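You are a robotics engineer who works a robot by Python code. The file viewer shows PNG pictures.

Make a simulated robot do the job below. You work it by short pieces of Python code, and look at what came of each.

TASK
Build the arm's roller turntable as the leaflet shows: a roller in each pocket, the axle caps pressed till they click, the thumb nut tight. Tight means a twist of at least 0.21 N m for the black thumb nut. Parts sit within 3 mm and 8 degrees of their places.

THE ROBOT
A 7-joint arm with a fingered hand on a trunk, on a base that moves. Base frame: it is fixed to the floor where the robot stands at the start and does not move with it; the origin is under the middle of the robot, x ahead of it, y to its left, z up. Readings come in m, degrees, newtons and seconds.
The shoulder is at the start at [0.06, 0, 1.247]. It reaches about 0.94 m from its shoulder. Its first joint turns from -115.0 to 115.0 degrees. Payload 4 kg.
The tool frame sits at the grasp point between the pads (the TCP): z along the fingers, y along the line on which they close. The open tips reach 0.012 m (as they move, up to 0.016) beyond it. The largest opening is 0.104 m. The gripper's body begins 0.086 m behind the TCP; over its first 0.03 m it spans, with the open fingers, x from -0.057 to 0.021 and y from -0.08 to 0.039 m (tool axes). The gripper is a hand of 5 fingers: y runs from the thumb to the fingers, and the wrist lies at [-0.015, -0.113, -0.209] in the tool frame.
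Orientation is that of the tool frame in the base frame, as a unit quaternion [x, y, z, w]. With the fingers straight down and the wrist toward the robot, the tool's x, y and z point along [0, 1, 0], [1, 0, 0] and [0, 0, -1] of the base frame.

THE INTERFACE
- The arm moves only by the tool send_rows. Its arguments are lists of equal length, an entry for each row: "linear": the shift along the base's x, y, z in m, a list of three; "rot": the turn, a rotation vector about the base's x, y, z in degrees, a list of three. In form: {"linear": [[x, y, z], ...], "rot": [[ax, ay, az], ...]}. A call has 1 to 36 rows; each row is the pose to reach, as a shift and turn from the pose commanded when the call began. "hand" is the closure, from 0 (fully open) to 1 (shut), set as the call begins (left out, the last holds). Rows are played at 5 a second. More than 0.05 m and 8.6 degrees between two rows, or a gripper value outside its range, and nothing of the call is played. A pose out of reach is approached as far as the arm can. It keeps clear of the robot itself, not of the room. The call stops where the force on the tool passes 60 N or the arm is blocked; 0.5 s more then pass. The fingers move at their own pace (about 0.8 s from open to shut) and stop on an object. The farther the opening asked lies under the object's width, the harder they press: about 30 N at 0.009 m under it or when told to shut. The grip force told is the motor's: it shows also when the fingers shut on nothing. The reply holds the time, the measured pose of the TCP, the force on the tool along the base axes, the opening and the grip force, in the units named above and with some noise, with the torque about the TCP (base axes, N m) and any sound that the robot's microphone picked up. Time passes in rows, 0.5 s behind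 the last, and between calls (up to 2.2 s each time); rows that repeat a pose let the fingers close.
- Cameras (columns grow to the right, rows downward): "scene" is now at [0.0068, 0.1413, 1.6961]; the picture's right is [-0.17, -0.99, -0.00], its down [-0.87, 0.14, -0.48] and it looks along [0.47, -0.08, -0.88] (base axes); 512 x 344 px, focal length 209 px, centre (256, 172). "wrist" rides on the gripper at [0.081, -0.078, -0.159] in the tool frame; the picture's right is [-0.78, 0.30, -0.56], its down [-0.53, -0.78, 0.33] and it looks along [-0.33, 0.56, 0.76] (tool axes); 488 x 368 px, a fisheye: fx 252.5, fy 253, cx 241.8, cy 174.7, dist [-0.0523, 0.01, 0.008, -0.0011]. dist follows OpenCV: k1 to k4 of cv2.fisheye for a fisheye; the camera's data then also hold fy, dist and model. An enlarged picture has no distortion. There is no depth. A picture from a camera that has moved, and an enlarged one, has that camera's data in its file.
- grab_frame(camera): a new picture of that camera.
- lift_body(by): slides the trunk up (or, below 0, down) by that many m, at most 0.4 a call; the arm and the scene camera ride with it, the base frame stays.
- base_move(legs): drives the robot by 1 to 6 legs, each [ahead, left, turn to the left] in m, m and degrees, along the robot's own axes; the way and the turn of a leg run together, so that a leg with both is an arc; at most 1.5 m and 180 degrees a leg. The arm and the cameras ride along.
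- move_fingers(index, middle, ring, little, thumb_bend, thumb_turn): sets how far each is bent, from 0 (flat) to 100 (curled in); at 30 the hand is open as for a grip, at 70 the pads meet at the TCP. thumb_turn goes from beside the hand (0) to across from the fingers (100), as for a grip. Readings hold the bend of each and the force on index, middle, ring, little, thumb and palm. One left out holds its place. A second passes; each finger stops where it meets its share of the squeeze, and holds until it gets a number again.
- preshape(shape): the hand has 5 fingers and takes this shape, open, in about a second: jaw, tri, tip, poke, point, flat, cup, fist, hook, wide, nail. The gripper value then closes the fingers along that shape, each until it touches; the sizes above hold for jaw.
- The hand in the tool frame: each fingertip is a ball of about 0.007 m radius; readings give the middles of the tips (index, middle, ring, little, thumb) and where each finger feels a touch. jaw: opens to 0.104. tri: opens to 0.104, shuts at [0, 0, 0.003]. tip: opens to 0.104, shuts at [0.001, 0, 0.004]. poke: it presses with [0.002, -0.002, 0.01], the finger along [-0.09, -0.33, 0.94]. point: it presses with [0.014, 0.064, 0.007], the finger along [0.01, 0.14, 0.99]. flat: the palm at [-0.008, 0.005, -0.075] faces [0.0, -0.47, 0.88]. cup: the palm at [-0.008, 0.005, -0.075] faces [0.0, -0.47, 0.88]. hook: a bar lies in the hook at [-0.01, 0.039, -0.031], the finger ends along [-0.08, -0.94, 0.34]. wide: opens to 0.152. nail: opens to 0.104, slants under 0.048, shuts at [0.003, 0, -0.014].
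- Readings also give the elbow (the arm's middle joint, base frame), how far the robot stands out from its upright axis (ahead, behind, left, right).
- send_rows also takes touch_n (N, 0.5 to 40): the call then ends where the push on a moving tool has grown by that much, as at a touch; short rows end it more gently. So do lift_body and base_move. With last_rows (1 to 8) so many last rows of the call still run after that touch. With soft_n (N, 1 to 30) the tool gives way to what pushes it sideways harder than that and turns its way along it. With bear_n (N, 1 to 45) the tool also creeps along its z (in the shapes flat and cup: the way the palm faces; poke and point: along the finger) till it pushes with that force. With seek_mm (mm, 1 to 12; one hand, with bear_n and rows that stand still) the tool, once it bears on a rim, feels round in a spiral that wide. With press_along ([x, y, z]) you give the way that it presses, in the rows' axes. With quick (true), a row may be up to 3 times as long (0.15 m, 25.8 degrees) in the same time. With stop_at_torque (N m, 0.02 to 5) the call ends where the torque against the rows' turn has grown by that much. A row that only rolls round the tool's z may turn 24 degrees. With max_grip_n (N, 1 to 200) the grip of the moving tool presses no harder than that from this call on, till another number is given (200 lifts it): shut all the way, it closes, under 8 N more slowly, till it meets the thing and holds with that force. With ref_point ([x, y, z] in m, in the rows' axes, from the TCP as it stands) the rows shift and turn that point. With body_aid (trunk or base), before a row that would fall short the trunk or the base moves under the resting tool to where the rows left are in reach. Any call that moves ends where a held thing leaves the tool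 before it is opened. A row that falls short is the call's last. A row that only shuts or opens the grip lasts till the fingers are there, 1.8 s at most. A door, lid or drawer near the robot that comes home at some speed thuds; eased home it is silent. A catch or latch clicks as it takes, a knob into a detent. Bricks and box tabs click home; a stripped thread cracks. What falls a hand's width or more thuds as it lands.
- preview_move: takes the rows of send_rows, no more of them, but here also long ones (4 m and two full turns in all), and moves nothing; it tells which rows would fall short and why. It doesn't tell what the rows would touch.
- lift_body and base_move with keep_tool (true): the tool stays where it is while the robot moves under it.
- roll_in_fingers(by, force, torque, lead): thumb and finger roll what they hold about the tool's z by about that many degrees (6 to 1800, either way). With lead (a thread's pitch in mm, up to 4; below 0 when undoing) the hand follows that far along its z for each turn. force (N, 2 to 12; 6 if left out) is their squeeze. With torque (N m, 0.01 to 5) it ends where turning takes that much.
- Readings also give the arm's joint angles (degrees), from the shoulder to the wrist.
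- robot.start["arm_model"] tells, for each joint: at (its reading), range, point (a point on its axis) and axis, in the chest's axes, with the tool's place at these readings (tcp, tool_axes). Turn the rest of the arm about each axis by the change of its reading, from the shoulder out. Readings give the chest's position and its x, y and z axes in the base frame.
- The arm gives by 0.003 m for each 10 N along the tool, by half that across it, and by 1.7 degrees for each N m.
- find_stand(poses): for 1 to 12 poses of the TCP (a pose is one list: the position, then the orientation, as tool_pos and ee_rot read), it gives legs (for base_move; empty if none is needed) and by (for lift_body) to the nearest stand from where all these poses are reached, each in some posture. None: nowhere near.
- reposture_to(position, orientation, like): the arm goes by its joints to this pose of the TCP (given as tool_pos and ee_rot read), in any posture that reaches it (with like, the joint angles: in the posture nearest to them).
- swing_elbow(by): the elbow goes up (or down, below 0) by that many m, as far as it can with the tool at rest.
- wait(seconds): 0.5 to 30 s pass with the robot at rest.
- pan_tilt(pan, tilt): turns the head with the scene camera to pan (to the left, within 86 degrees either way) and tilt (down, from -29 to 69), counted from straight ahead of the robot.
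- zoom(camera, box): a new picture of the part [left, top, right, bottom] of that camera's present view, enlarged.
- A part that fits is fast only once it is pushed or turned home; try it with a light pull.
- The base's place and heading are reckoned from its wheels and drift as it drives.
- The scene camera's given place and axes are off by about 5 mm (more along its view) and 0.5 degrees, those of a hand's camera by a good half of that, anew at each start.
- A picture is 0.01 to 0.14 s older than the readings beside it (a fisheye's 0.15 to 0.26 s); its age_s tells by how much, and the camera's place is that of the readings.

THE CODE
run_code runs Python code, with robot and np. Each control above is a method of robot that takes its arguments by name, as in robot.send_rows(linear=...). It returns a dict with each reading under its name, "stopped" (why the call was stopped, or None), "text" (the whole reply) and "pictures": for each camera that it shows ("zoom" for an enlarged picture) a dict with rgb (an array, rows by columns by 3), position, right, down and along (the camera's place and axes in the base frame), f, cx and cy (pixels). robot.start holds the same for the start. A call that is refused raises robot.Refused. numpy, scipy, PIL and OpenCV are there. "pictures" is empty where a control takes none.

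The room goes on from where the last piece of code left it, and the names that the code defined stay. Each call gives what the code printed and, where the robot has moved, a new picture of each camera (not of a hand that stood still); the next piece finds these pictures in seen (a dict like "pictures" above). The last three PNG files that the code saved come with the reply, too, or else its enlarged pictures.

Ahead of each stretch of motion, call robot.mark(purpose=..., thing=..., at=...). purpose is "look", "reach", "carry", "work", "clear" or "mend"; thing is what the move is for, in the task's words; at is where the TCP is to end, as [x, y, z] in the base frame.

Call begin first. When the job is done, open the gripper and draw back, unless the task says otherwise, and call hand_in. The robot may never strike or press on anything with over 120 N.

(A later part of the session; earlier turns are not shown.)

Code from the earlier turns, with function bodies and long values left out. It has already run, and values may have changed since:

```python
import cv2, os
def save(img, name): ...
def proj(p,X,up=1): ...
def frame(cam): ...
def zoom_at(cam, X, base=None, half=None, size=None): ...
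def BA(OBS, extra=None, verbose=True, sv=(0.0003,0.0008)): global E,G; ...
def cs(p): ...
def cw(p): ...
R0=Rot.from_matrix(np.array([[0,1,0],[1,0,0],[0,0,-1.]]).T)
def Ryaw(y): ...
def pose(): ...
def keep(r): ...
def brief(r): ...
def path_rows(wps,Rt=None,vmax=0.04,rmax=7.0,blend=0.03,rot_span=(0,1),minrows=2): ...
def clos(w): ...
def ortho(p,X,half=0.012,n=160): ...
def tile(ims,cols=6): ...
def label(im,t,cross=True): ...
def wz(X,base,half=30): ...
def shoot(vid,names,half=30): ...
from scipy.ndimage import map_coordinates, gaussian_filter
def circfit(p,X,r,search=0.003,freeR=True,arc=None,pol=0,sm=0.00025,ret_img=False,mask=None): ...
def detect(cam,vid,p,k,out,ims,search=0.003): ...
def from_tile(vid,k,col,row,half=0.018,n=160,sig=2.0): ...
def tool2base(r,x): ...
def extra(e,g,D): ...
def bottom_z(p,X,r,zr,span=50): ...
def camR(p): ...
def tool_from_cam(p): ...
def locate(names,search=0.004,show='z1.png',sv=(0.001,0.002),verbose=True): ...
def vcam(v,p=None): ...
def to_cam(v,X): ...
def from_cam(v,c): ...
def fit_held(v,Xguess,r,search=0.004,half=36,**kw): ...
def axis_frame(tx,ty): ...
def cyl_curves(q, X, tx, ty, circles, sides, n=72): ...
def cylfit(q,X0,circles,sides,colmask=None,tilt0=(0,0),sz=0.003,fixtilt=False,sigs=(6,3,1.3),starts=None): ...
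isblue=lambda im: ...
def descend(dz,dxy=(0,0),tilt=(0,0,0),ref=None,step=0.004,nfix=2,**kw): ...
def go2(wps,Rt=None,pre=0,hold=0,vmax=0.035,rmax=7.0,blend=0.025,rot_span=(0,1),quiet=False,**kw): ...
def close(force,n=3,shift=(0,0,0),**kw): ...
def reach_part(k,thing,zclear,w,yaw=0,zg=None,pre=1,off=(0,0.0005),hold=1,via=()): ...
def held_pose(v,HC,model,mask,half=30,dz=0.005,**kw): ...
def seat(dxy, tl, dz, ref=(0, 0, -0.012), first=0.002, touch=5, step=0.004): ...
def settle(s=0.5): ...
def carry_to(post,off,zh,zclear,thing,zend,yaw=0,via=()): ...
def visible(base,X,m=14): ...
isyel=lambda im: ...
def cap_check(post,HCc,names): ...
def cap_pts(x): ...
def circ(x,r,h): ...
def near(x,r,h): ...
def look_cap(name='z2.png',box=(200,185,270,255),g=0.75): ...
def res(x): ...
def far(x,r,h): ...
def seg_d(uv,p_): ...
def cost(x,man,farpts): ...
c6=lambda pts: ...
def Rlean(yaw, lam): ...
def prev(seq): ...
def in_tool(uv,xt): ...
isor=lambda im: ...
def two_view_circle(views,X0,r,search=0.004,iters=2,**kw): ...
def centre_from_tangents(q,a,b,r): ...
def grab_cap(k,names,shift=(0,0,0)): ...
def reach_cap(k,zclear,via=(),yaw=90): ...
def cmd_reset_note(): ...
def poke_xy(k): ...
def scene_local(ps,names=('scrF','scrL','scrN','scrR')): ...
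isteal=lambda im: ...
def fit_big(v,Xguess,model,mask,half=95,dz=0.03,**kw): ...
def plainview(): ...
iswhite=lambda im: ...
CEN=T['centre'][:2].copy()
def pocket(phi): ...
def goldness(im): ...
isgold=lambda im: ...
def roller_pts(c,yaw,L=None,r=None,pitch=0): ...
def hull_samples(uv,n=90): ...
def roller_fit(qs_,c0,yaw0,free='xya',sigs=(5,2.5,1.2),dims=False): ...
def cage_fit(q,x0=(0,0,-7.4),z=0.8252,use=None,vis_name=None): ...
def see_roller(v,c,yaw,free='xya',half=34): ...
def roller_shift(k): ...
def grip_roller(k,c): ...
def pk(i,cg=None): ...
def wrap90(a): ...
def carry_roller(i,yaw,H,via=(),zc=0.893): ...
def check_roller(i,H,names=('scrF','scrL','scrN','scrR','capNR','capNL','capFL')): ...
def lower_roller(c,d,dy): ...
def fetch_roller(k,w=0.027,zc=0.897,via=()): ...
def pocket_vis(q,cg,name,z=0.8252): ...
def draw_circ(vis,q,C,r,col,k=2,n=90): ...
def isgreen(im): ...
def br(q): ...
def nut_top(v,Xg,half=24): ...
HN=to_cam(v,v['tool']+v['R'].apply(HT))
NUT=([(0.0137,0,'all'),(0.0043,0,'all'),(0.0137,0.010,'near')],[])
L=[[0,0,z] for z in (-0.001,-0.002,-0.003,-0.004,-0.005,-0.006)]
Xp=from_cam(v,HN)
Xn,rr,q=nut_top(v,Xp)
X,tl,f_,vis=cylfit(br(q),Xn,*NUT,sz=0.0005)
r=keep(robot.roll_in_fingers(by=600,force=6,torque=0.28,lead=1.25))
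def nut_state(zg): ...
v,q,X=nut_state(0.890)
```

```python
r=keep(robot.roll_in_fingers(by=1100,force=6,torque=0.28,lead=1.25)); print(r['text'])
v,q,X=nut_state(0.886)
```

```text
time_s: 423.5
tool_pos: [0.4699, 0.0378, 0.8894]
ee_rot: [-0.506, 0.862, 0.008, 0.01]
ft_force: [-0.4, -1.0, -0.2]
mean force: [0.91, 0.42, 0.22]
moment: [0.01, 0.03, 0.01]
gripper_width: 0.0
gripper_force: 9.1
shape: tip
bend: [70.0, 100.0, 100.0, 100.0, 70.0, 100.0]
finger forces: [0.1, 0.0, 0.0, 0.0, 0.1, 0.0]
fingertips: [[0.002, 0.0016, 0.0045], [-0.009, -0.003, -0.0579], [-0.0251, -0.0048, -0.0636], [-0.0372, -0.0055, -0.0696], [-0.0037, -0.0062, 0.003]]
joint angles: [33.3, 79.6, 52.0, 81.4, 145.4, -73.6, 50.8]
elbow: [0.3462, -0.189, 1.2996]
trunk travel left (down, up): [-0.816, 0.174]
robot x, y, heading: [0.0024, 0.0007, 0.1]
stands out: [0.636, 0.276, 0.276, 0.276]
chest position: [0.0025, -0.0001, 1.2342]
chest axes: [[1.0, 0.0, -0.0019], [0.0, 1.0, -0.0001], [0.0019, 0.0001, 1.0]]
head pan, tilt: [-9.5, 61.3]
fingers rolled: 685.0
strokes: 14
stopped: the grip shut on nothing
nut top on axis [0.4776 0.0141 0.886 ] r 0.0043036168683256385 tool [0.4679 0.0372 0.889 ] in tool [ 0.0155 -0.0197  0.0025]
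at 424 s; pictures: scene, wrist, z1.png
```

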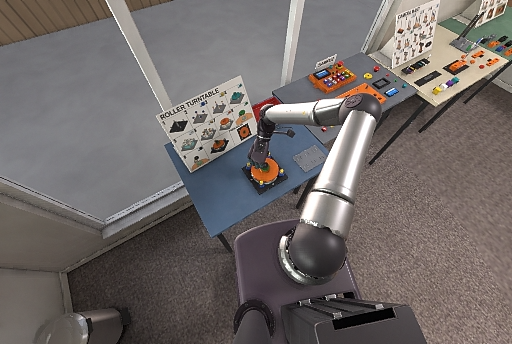

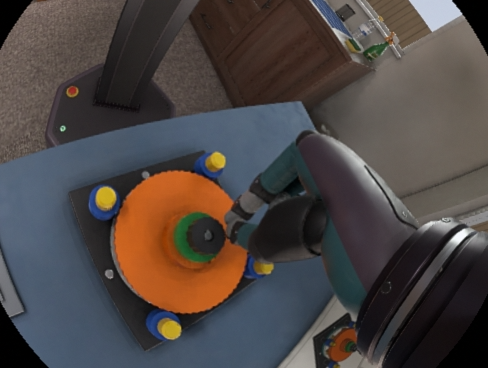

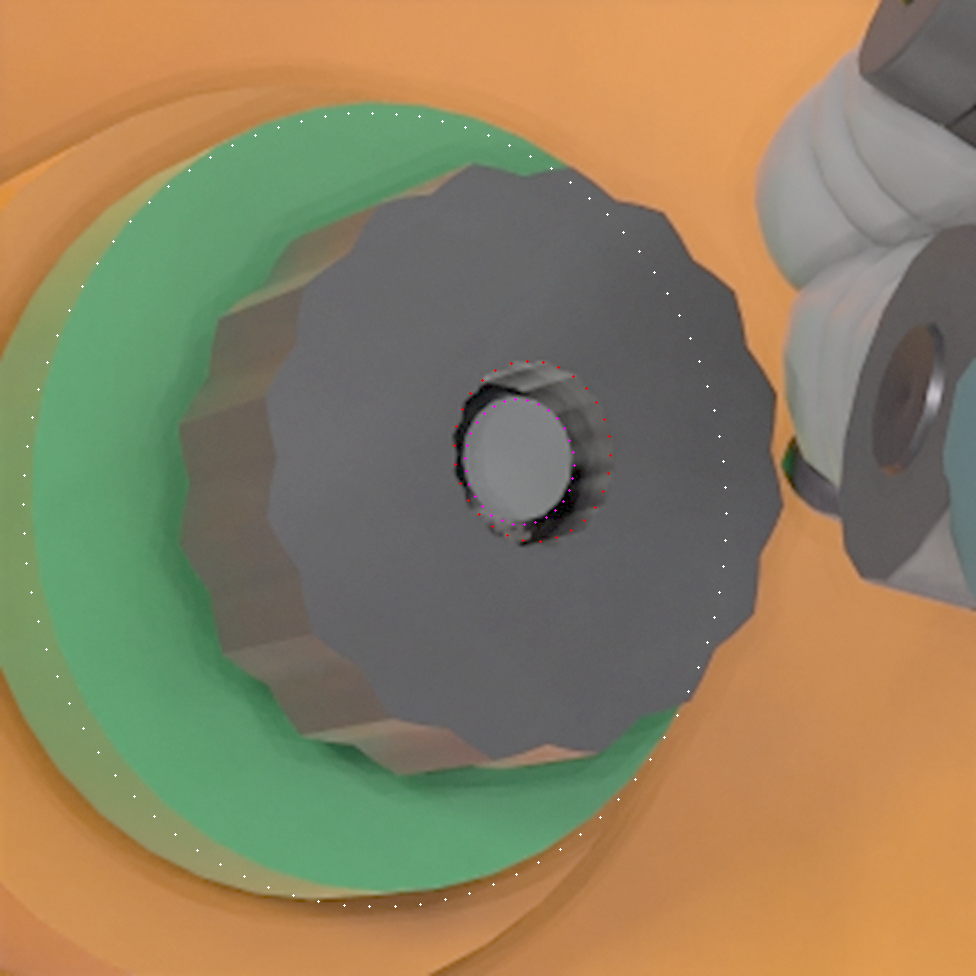

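```python
print(r.keys()); print(pose()[0],(pose()[1]*R0.inv()).as_rotvec(degrees=True))
v=locate(['scrF','scrL','scrN','scrR','capNR','capNL','capFL'],show='z3.png')
look_cap('z1.png',(70,130,290,350),0.8)
bs,_=frame('scene'); ps=zoom_at('scene',np.array([0.478,0.014,0.85]),cs(bs)); save(cv2.resize(ps['rgb'],None,fx=2,fy=2,interpolation=cv2.INTER_CUBIC),'z2.png')
print(robot.start['arm_model'])
```

```text
dict_keys(['stopped', 'text', 'time_s', 'tool_pos', 'ee_rot', 'ft_force', 'mean force', 'moment', 'gripper_width', 'gripper_force', 'shape', 'bend', 'finger forces', 'fingertips', 'joint angles', 'elbow', 'trunk travel left (down, up)', 'robot x, y, heading', 'stands out', 'chest position', 'chest axes', 'head pan, tilt', 'fingers rolled', 'strokes', 'pictures'])
[0.4699 0.0378 0.8894] [ -0.2205  -1.9844 150.8157]
view 73 {'scrF': 0.6, 'scrN': 1.3, 'scrR': 3.1, 'capNR': 0.8, 'capNL': 2.8}
  reply [0.4699, 0.0378, 0.8894] cam-given [0.4709 0.0378 0.8869] [ -0.25  -2.3  150.82] pnp [0.4676 0.0373 0.8882] [ -0.22  -2.3  150.76]
{'at': [81.3, 14.64, 24.08, 114.54, 42.03, 39.38, -89.15], 'range': [[-112.0, 112.0], [-18.0, 155.0], [-147.0, 147.0], [2.0, 152.0], [-164.0, 164.0], [-115.0, 115.0], [-172.0, 172.0]], 'point': [[0.0594, 0.0003, -0.0999], [0.0594, 0.0004, 0.0001], [0.0633, -0.0258, 0.1017], [0.0726, -0.087, 0.3388], [0.1255, -0.158, 0.2703], [0.2381, -0.3091, 0.1249], [0.2802, -0.3091, 0.069]], 'axis': [[0.0005, -0.0003, -1.0], [0.9885, 0.1513, 0.0005], [0.0377, -0.2495, 0.9676], [0.8427, 0.5284, 0.1034], [0.4729, -0.6346, -0.6113], [0.7982, 0.0148, 0.6021], [0.6022, -0.0003, -0.7983]], 'slides': [False, False, False, False, False, False, False], 'tcp': [0.3517, -0.2941, -0.0843], 'tool_axes': [[0.0001, 1.0, -0.0003], [1.0, -0.0001, 0.0005], [0.0005, -0.0003, -1.0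]]}
at 424 s; pictures: z3.png, z1.png, z2.png
```

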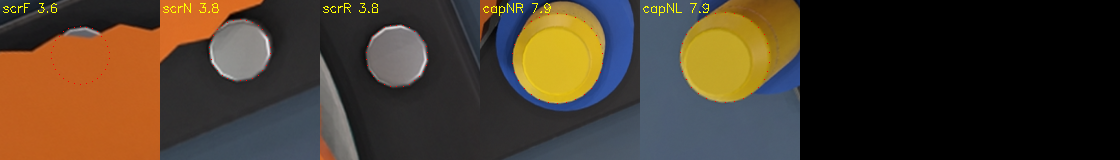

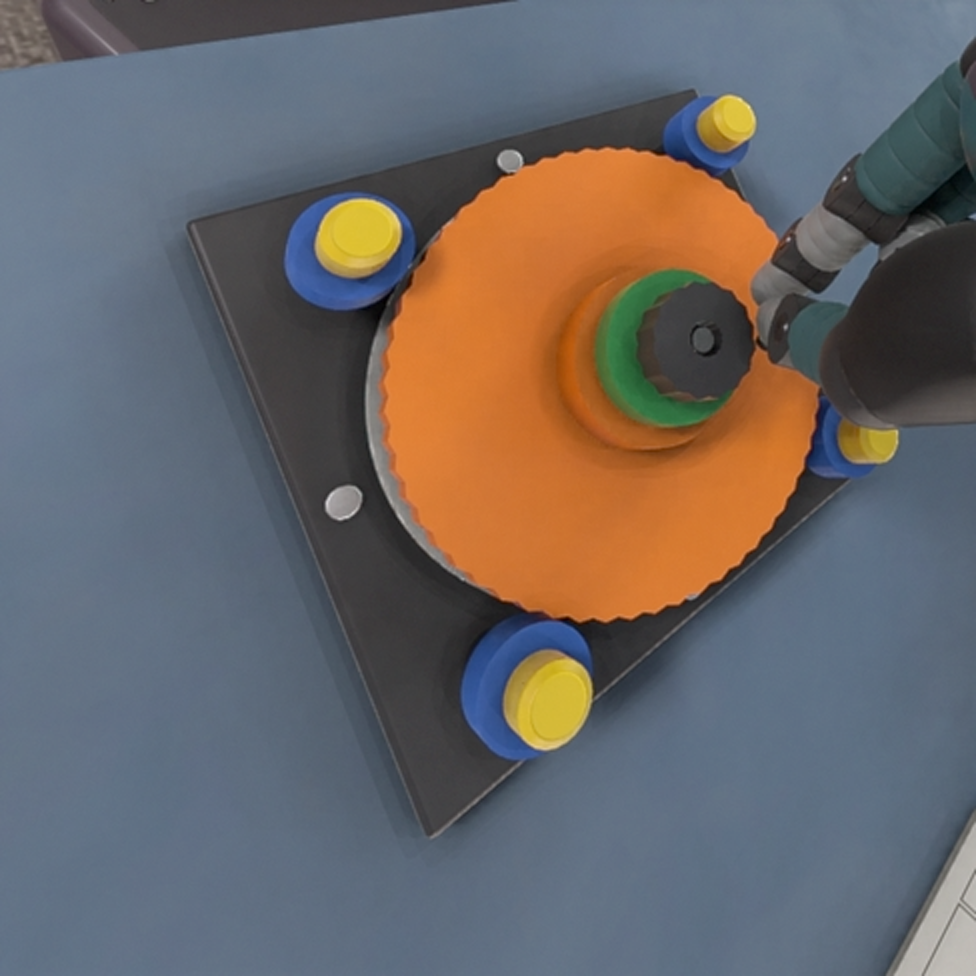

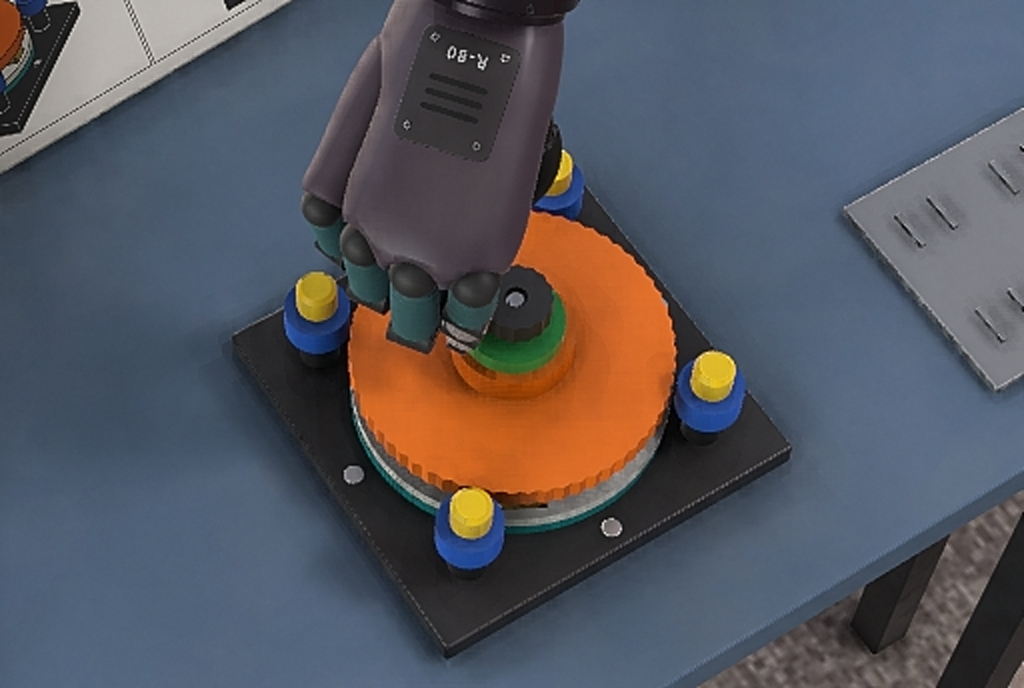

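```python
p0,Rc=pose(); off=p0-v['tool']; print(off)
Rn=Ryaw(148)
prev([(p0+[0,0,0.02],Rc),(np.r_[CEN,0.912],Rn),(np.r_[CEN,0.8845],Rn)]+[(np.r_[CEN,0.8845],Ryaw(y)) for y in (130,110,90,70,50)])
```

```text
[0.0023 0.0005 0.0012]
every row is in reach
fingertips at the last pose, as now bent (base frame): [[0.478, 0.018, 0.879], [0.483, 0.006, 0.941], [0.494, -0.006, 0.948], [0.503, -0.015, 0.953], [0.477, 0.007, 0.88]]
at 424 s; pictures: scene, wrist
```

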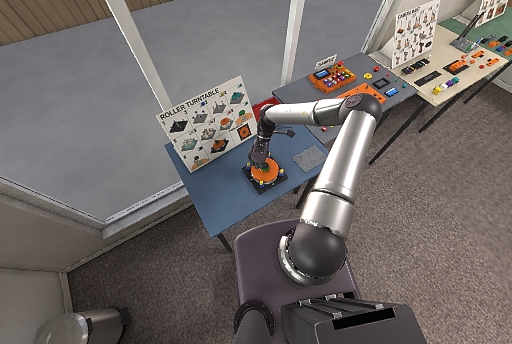

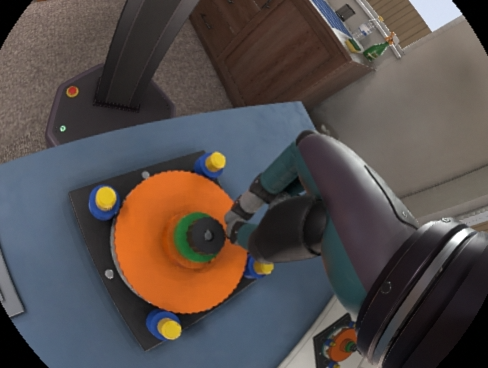

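```python
Rn=Ryaw(150); tgt=np.r_[CEN+[0.002,0.0005],0.908]
robot.mark(purpose='mend',thing='black thumb nut',at=[float(tgt[0]),float(tgt[1]),0.885])
p0,Rc=pose()
r=go2([p0+[-0.001,0.001,0.019],tgt],Rn,vmax=0.012,blend=0.008,rot_span=(0.3,1))
r=keep(robot.preshape(shape='tri')); brief(r); print(r['fingertips'],r['joint angles'])
v,q,X=nut_state(0.886)
```

```text
t 425.6 pos [0.4812 0.0127 0.9067] rot [  0.44   0.   150.16] F [0.2, 0.1, 0.0] M [-0.02, 0.03, 0.0] w 0.0 gf 7.6 ff [0.0, 0.0, 0.1, 0.0, 0.0, 0.0] stopped None
    joints allow a turn about the tool's z of : [130.0, -360.0]
t 426.9 pos [0.4811 0.0129 0.9062] rot [  0.44   0.   150.16] F [-0.5, 0.4, -0.3] M [-0.05, -0.01, -0.01] w 0.0949 gf 0.1 ff [0.0, 0.0, 0.1, 0.0, 0.1, 0.1] stopped None
[[0.0077, 0.0547, 0.0036], [-0.0089, 0.0574, 0.0041], [-0.025, -0.0077, -0.0555], [-0.0368, -0.0074, -0.0614], [-0.0002, -0.0576, 0.0016]] [34.3, 77.9, 52.2, 79.2, 146.1, -77.6, 50.1]
nut top on axis [0.4784 0.0142 0.8858] r 0.003769203947948552 tool [0.478  0.0141 0.9068] in tool [-0.0003 -0.0004  0.0211]
at 427 s; pictures: scene, wrist, z1.png
```

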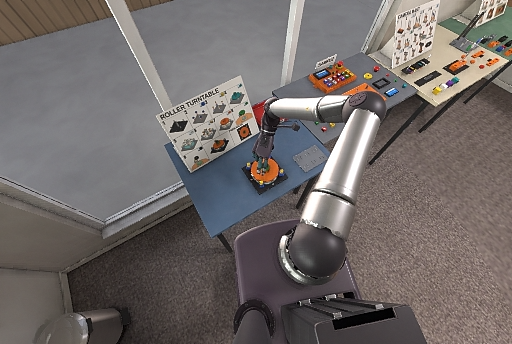

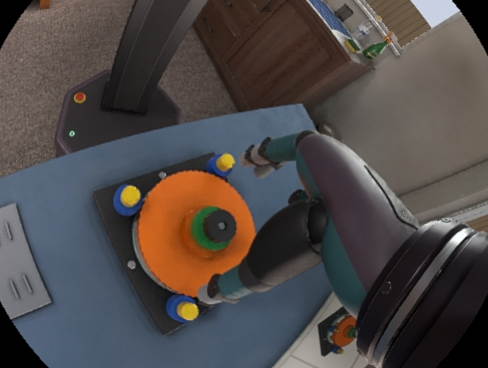

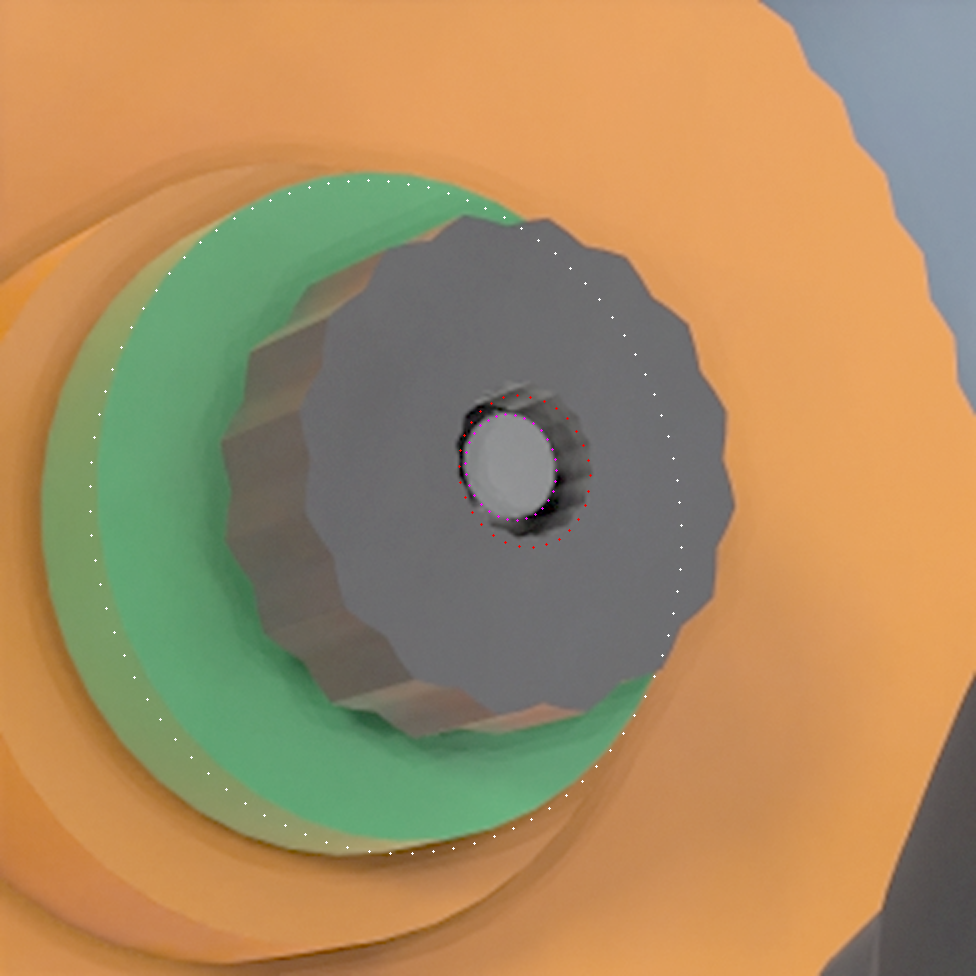

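```python
def nut_phase(v,z=0.886):
    q=vcam(v,zoom_at('wrist',np.r_[CEN,z-0.003],vcam(v),half=26))
    Xn,rr,_=circfit(q,np.r_[CEN,z],0.0137,search=0.0015,freeR=False)
    im=np.sqrt(q['rgb'].astype(float)+8); im=np.stack([gaussian_filter(im[...,c],0.8) for c in range(3)],-1)
    a=np.radians(np.arange(0,360,1.)); best=[]
    for ph in np.arange(0,22.5,0.25):
        t=((np.degrees(a)-ph)%22.5)/22.5; rad=0.0134+0.0007*np.abs(2*t-1)
        def s(rd):
            uv=proj(q,np.c_[Xn[0]+rd*np.cos(a),Xn[1]+rd*np.sin(a),np.full(len(a),z)])-0.5
            return np.stack([map_coordinates(im[...,c],[uv[:,1],uv[:,0]],order=1) for c in range(3)],-1)
        best.append((np.sqrt(np.linalg.norm(s(rad+0.00015)-s(rad-0.00015),axis=1)).mean(),ph))
    return max(best)[1],q
print('phase',nut_phase(v)[0])
p0,Rc=pose()
r=go2([p0+[0,0,-0.0218]],Rn,vmax=0.007,hand=clos(0.042),hold=1)
r=close(18,n=6); print(r['fingertips'])
v,q,X=nut_state(0.886); print('phase',nut_phase(v)[0])
```

```text
phase 9.5
t 429.0 pos [0.4798 0.015  0.8851] rot [ -0.22   0.   149.75] F [0.3, 0.0, 0.7] M [0.03, 0.0, -0.02] w 0.0412 gf 0.2 ff [0.0, 0.0, 0.0, 0.1, 0.1, 0.0] stopped None
    joints allow a turn about the tool's z of : [130.0, -360.0]
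t 431.3 pos [0.4799 0.0149 0.8849] rot [ -0.22   0.   149.75] F [-1.7, 1.6, -0.4] M [0.02, 0.02, 0.05] w 0.0176 gf 17.5 ff [10.3, 10.1, 0.0, 0.0, 16.9, 0.0] stopped None
    mean force : [-0.88, 0.75, 0.15]
    touch : [[0.0074, 0.0119, 0.0053], [-0.0081, 0.0119, 0.0045], None, None, [-0.0008, -0.0138, 0.0033]]
    joints allow a turn about the tool's z of : [130.0, -360.0]
[[0.0087, 0.0145, 0.005], [-0.0079, 0.0161, 0.0048], [-0.0254, -0.0049, -0.0651], [-0.037, -0.0048, -0.0705], [0.0001, -0.0191, 0.003]]
nut top on axis [0.4779 0.0141 0.8864] r 0.004107564519272564 tool [0.4769 0.0147 0.8856] in tool [ 0.     -0.0012 -0.0008]
phase 8.75
at 431 s; pictures: scene, wrist, z1.png
```

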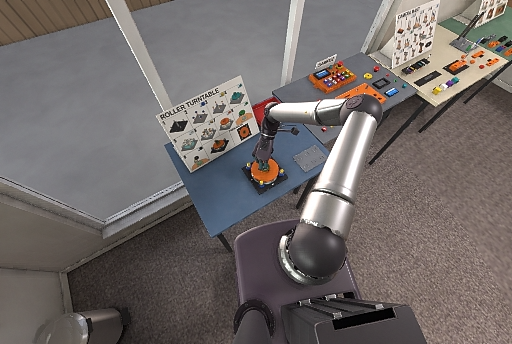

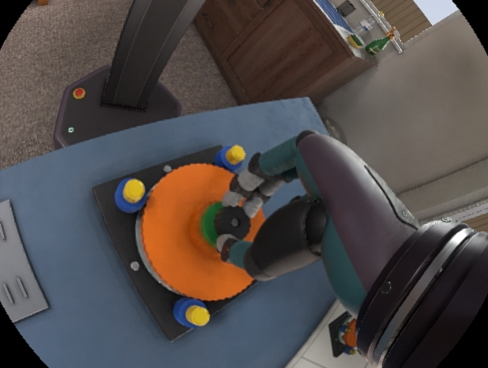

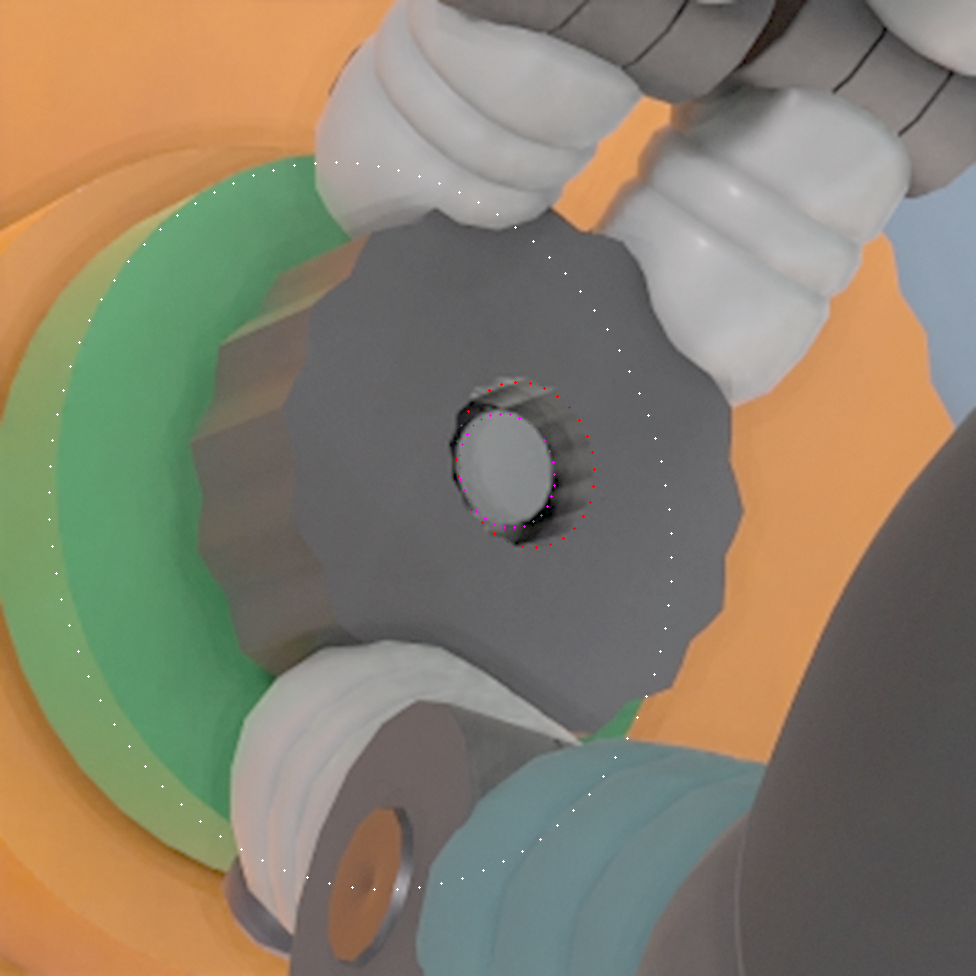

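```python
robot.mark(purpose='work',thing='black thumb nut',at=[0.480,0.015,0.885])
n=30; r=keep(robot.send_rows(linear=[[0,0,0]]*n,rot=[[0,0,-1.5*(i+1)] for i in range(n)],ref_point=[0.0008,-0.0005,0],stop_at_torque=0.26)); print(r['text'])
v,q,X=nut_state(0.886); print('phase',nut_phase(v)[0],(v['R']*R0.inv()).as_rotvec(degrees=True))
```

```text
time_s: 436.0
tool_pos: [0.4791, 0.015, 0.8857]
ee_rot: [-0.375, 0.927, -0.004, -0.003]
ft_force: [-1.7, -0.8, 0.5]
moment: [0.02, 0.02, 0.25]
gripper_width: 0.0184
gripper_force: 18.2
shape: tri
bend: [64.0, 63.0, 100.0, 100.0, 62.0, 100.0]
finger forces: [13.3, 8.7, 0.0, 0.0, 16.3, 0.0]
fingertips: [[0.0095, 0.0148, 0.0043], [-0.0081, 0.0172, 0.0037], [-0.0254, -0.0049, -0.0651], [-0.037, -0.0048, -0.0705], [0.0012, -0.0184, 0.0023]]
touch: [[0.0067, 0.0123, 0.004], [-0.0063, 0.0131, 0.0039], -, -, [-0.0004, -0.014, 0.0021]]
joint angles: [40.4, 82.2, 55.8, 82.0, 143.2, -69.9, 63.3]
elbow: [0.3236, -0.2249, 1.2827]
joints allow a turn about the tool's z of: [110.0, -360.0]
trunk travel left (down, up): [-0.814, 0.176]
robot x, y, heading: [0.0024, 0.0007, 0.1]
stands out: [0.626, 0.276, 0.276, 0.309]
chest position: [0.0023, -0.0004, 1.234]
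chest axes: [[1.0, 0.0, -0.0017], [0.0, 1.0, 0.0002], [0.0017, -0.0002, 1.0]]
head pan, tilt: [-9.5, 61.3]
stopped in row 12: the torque grew by the amount asked; the commanded pose is now the measured one
nut top on axis [0.4783 0.0141 0.8861] r 0.003885203215565055 tool [0.477  0.0142 0.8854] in tool [-0.0009 -0.0011 -0.0008]
phase 5.0 [  0.0085   0.6422 133.8191]
at 436 s; pictures: scene, wrist, z1.png
```

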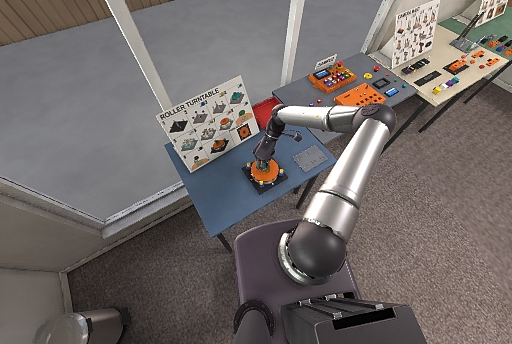

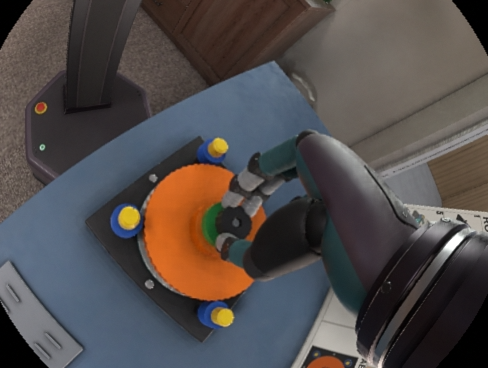

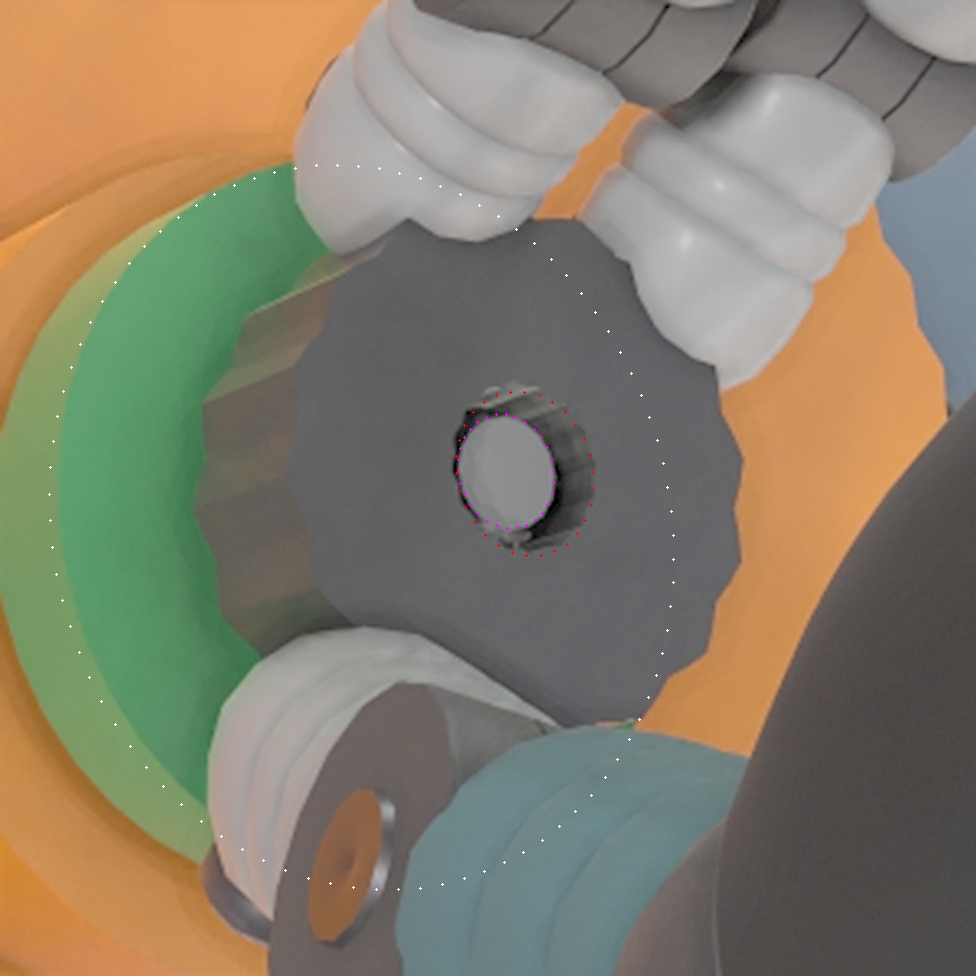

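```python
r=keep(robot.wait(seconds=1.0)); print(r['moment'],r['ft_force'],r.get('mean force'),[k for k in r if 'sound' in k])
print(r['text'][:400])
```

```text
[0.0, 0.04, 0.26] [-2.6, -1.4, -0.8] [-1.56, -0.88, 0.15] []
time_s: 437.0
tool_pos: [0.4791, 0.015, 0.8857]
ee_rot: [-0.375, 0.927, -0.004, -0.003]
ft_force: [-2.6, -1.4, -0.8]
mean force: [-1.56, -0.88, 0.15]
moment: [0.0, 0.04, 0.26]
gripper_width: 0.0184
gripper_force: 18.5
shape: tri
bend: [64.0, 63.0, 100.0, 100.0, 61.0, 100.0]
finger forces: [13.3, 8.7, 0.1, 0.0, 16.3, 0.0]
fingertips: [[0.0095, 0.0148, 0.0043], [-0.0081, 0.0172, 0.0037], [-0.0254, -
at 437 s; pictures: scene, wrist
```

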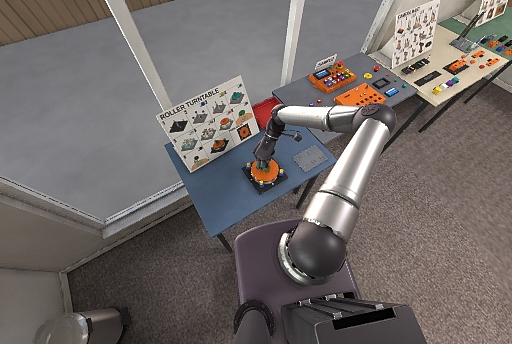

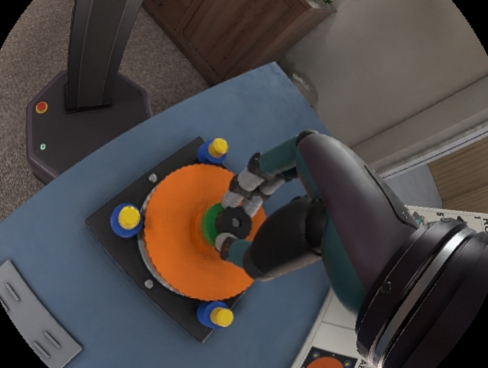

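```python
A=[1,2,3,3.5,3.5,3.5]; r=keep(robot.send_rows(linear=[[0,0,0]]*len(A),rot=[[0,0,-a] for a in A],ref_point=[0.0008,-0.0003,0],stop_at_torque=0.12)); print(r['text'])
v,q,X=nut_state(0.886); print('phase',nut_phase(v)[0],(v['R']*R0.inv()).as_rotvec(degrees=True))
```

```text
time_s: 438.4
tool_pos: [0.4788, 0.0148, 0.8856]
ee_rot: [-0.348, 0.937, -0.005, -0.002]
ft_force: [-3.8, -1.2, 1.0]
mean force: [-4.03, -0.14, 0.04]
moment: [-0.02, 0.06, 0.26]
gripper_width: 0.0186
gripper_force: 18.1
shape: tri
bend: [64.0, 63.0, 100.0, 100.0, 61.0, 100.0]
finger forces: [14.3, 9.2, 0.1, 0.0, 16.4, 0.0]
fingertips: [[0.0086, 0.0143, 0.0035], [-0.0088, 0.017, 0.003], [-0.0254, -0.0049, -0.0651], [-0.037, -0.0048, -0.0705], [0.0012, -0.0184, 0.0023]]
touch: [[0.0065, 0.0114, 0.0048], [-0.0055, 0.0129, 0.0036], -, -, [0.0013, -0.0137, 0.0029]]
joint angles: [41.4, 82.0, 55.7, 82.9, 143.8, -67.9, 65.4]
elbow: [0.3204, -0.2279, 1.2834]
joints allow a turn about the tool's z of: [110.0, -360.0]
trunk travel left (down, up): [-0.814, 0.176]
robot x, y, heading: [0.0024, 0.0007, 0.1]
stands out: [0.62, 0.276, 0.276, 0.313]
chest position: [0.0013, 0.0003, 1.235]
chest axes: [[1.0, 0.0, -0.0014], [0.0, 1.0, 0.0002], [0.0014, -0.0002, 1.0]]
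head pan, tilt: [-9.5, 61.3]
nut top on axis [0.4783 0.0141 0.8863] r 0.003993767200765625 tool [0.4766 0.0139 0.8854] in tool [-0.0015 -0.001  -0.0009]
phase 4.0 [ -0.2142   0.4946 130.8235]
at 438 s; pictures: scene, wrist, z1.png
```

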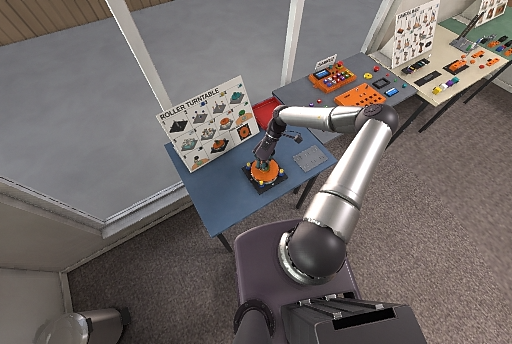

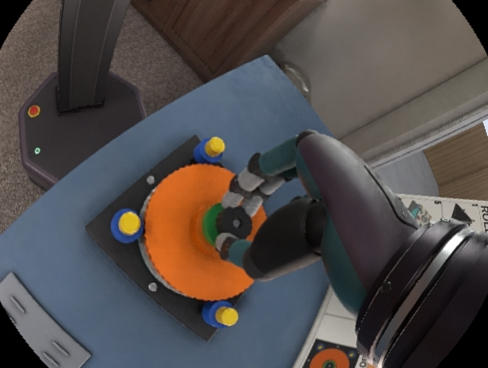

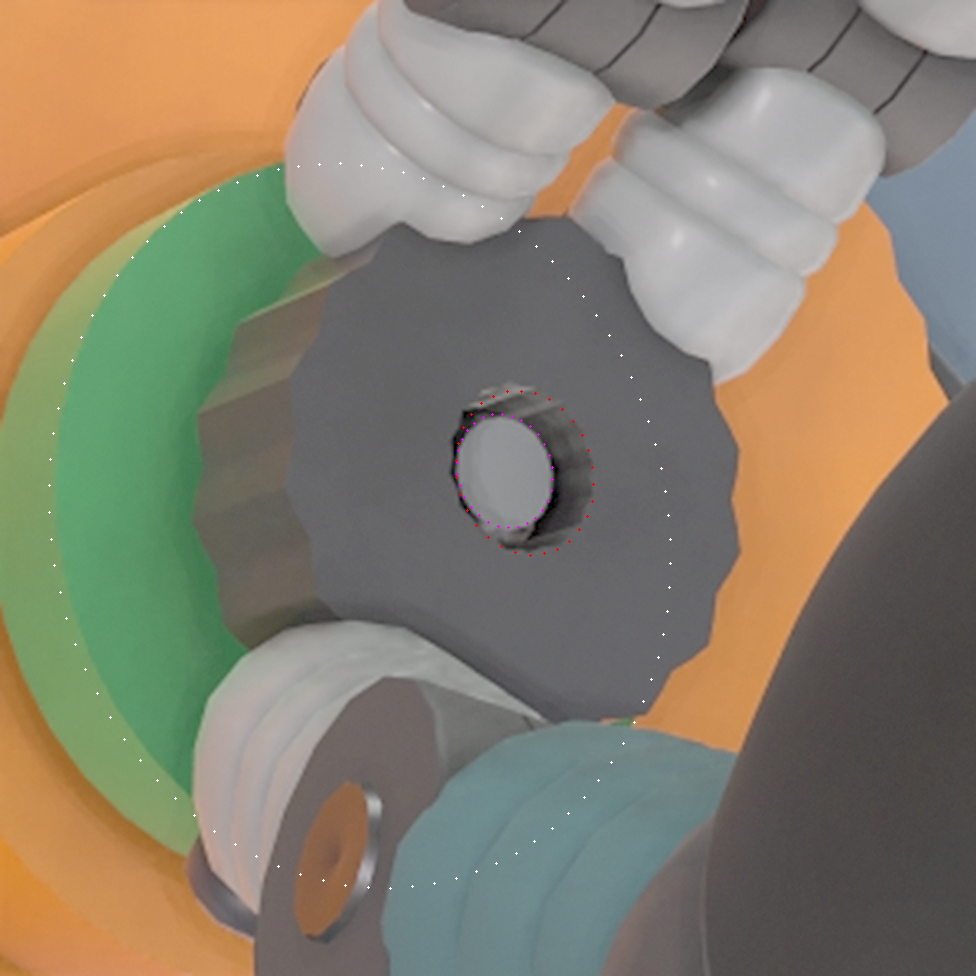

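```python
A=[1.2,2.4,3.6,4.8,6,6,6]; S=[min(1,(i+1)/4) for i in range(len(A))]
r=keep(robot.send_rows(linear=[[-0.0005*s,0,0] for s in S],rot=[[0,0,-a] for a in A],ref_point=[0.0012,0.0002,0],stop_at_torque=0.10)); print(r['text'])
v,q,X=nut_state(0.886); print('phase',nut_phase(v)[0],(v['R']*R0.inv()).as_rotvec(degrees=True))
```

```text
time_s: 439.9
tool_pos: [0.4778, 0.0134, 0.8856]
ee_rot: [-0.298, 0.955, -0.006, -0.003]
ft_force: [-3.3, -0.7, 0.3]
mean force: [-3.39, -0.4, 0.01]
moment: [0.05, 0.04, 0.27]
gripper_width: 0.0187
gripper_force: 17.7
shape: tri
bend: [65.0, 63.0, 100.0, 100.0, 62.0, 100.0]
finger forces: [13.6, 9.9, 0.0, 0.0, 17.0, 0.0]
fingertips: [[0.0086, 0.0143, 0.0035], [-0.0077, 0.0175, 0.004], [-0.0254, -0.0049, -0.0651], [-0.037, -0.0048, -0.0705], [-0.0007, -0.0191, 0.0014]]
touch: [[0.0064, 0.0105, 0.0035], [-0.0068, 0.0129, 0.0043], -, -, [-0.0003, -0.0138, 0.0023]]
joint angles: [44.1, 83.1, 57.8, 84.7, 142.1, -65.5, 71.2]
elbow: [0.3102, -0.2422, 1.2753]
joints allow a turn about the tool's z of: [100.0, -360.0]
trunk travel left (down, up): [-0.814, 0.176]
robot x, y, heading: [0.0024, 0.0007, 0.1]
stands out: [0.611, 0.276, 0.276, 0.325]
chest position: [0.0022, -0.0007, 1.2336]
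chest axes: [[1.0, 0.0001, -0.0014], [-0.0001, 1.0, 0.0002], [0.0014, -0.0002, 1.0]]
head pan, tilt: [-9.5, 61.3]
nut top on axis [0.478  0.0141 0.8863] r 0.0040469635536692136 tool [0.4759 0.0136 0.8853] in tool [-0.0021 -0.0008 -0.001 ]
phase 3.0 [ -0.324    0.8312 124.6711]
at 440 s; pictures: scene, wrist, z1.png
```

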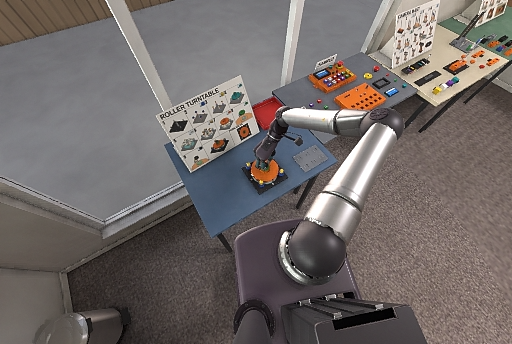

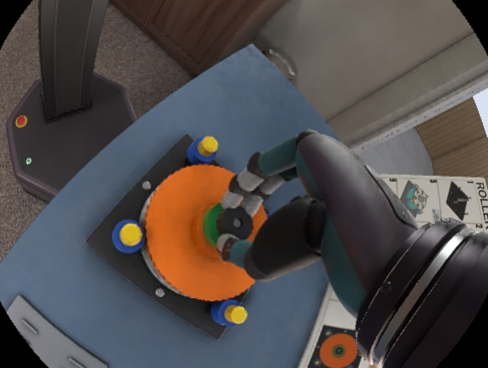

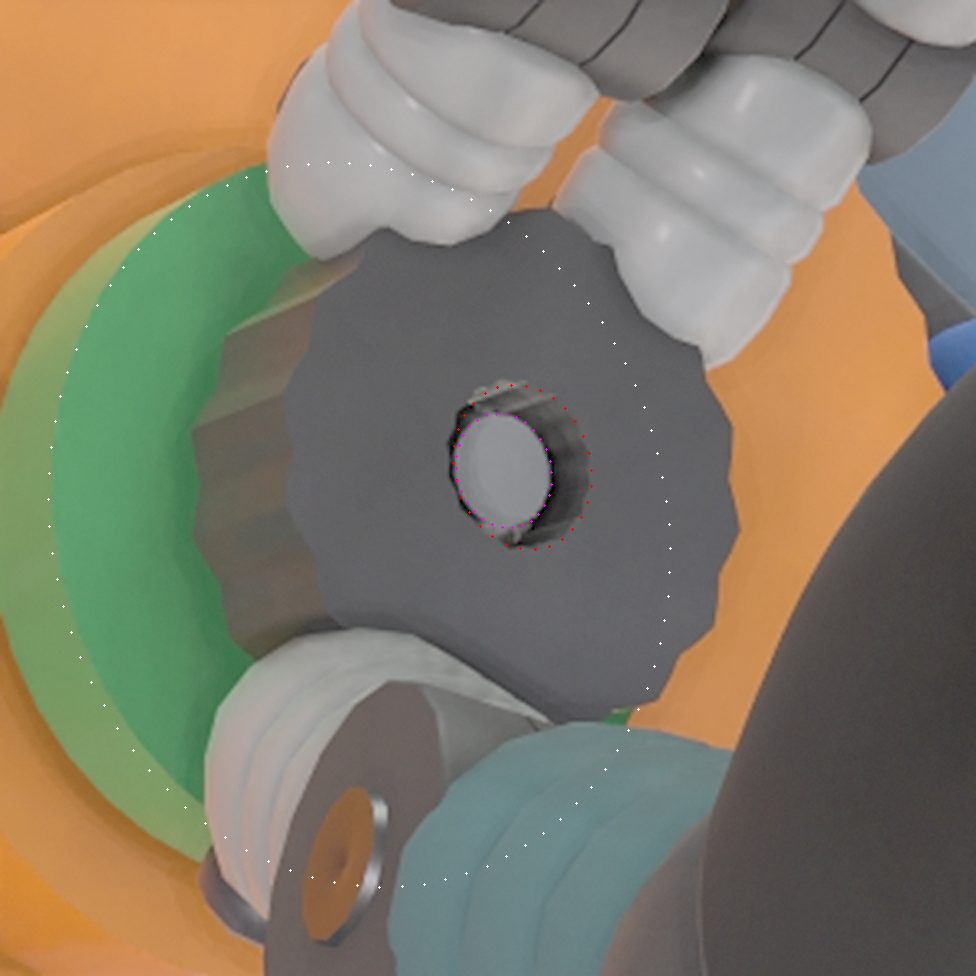

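```python
p0,Rc=pose(); end=np.array([0.47,-0.13,0.99])
robot.mark(purpose='clear',thing='black thumb nut',at=end.tolist())
P_,Q=path_rows([[p0[0]+0.001,p0[1],0.94],end],Rc,0.03,7.0,0.03)
P_=np.r_[np.zeros((2,3)),P_,np.repeat(P_[-1:],3,0)]; Q=np.r_[np.zeros((2,3)),Q,np.repeat(Q[-1:],3,0)]
r=keep(robot.send_rows(linear=P_.tolist(),rot=Q.tolist(),hand=clos(0.07))); brief(r); print([ (k,r[k]) for k in r if 'sound' in k])
bs,_=frame('scene'); ps=zoom_at('scene',np.array([0.478,0.014,0.85]),cs(bs)); save(cv2.resize(ps['rgb'],None,fx=2,fy=2,interpolation=cv2.INTER_CUBIC),'z2.png')
v=plainview(); pz=zoom_at('wrist',np.r_[CEN,0.845],vcam(v),half=75); save(cv2.resize((255*(pz['rgb']/255.)**0.8).astype(np.uint8),None,fx=2,fy=2,interpolation=cv2.INTER_CUBIC),'z1.png')
pw=zoom_at('scene',np.array([0.53,0.0,0.82]),cs(bs),half=115); save(cv2.resize(pw['rgb'],None,fx=2,fy=2,interpolation=cv2.INTER_CUBIC),'z3.png')
```

```text
t 444.3 pos [ 0.4716 -0.1311  0.989 ] rot [ -0.2    0.6  124.19] F [-0.4, 0.1, 0.7] M [0.0, -0.01, 0.02] w 0.0698 gf 0.0 ff [0.0, 0.1, 0.0, 0.0, 0.1, 0.0] stopped None
    mean force : [-0.08, -0.22, 0.33]
    joints allow a turn about the tool's z of : [120.0, -360.0]
[]
at 444 s; pictures: scene, wrist, z2.png, z1.png, z3.png
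```

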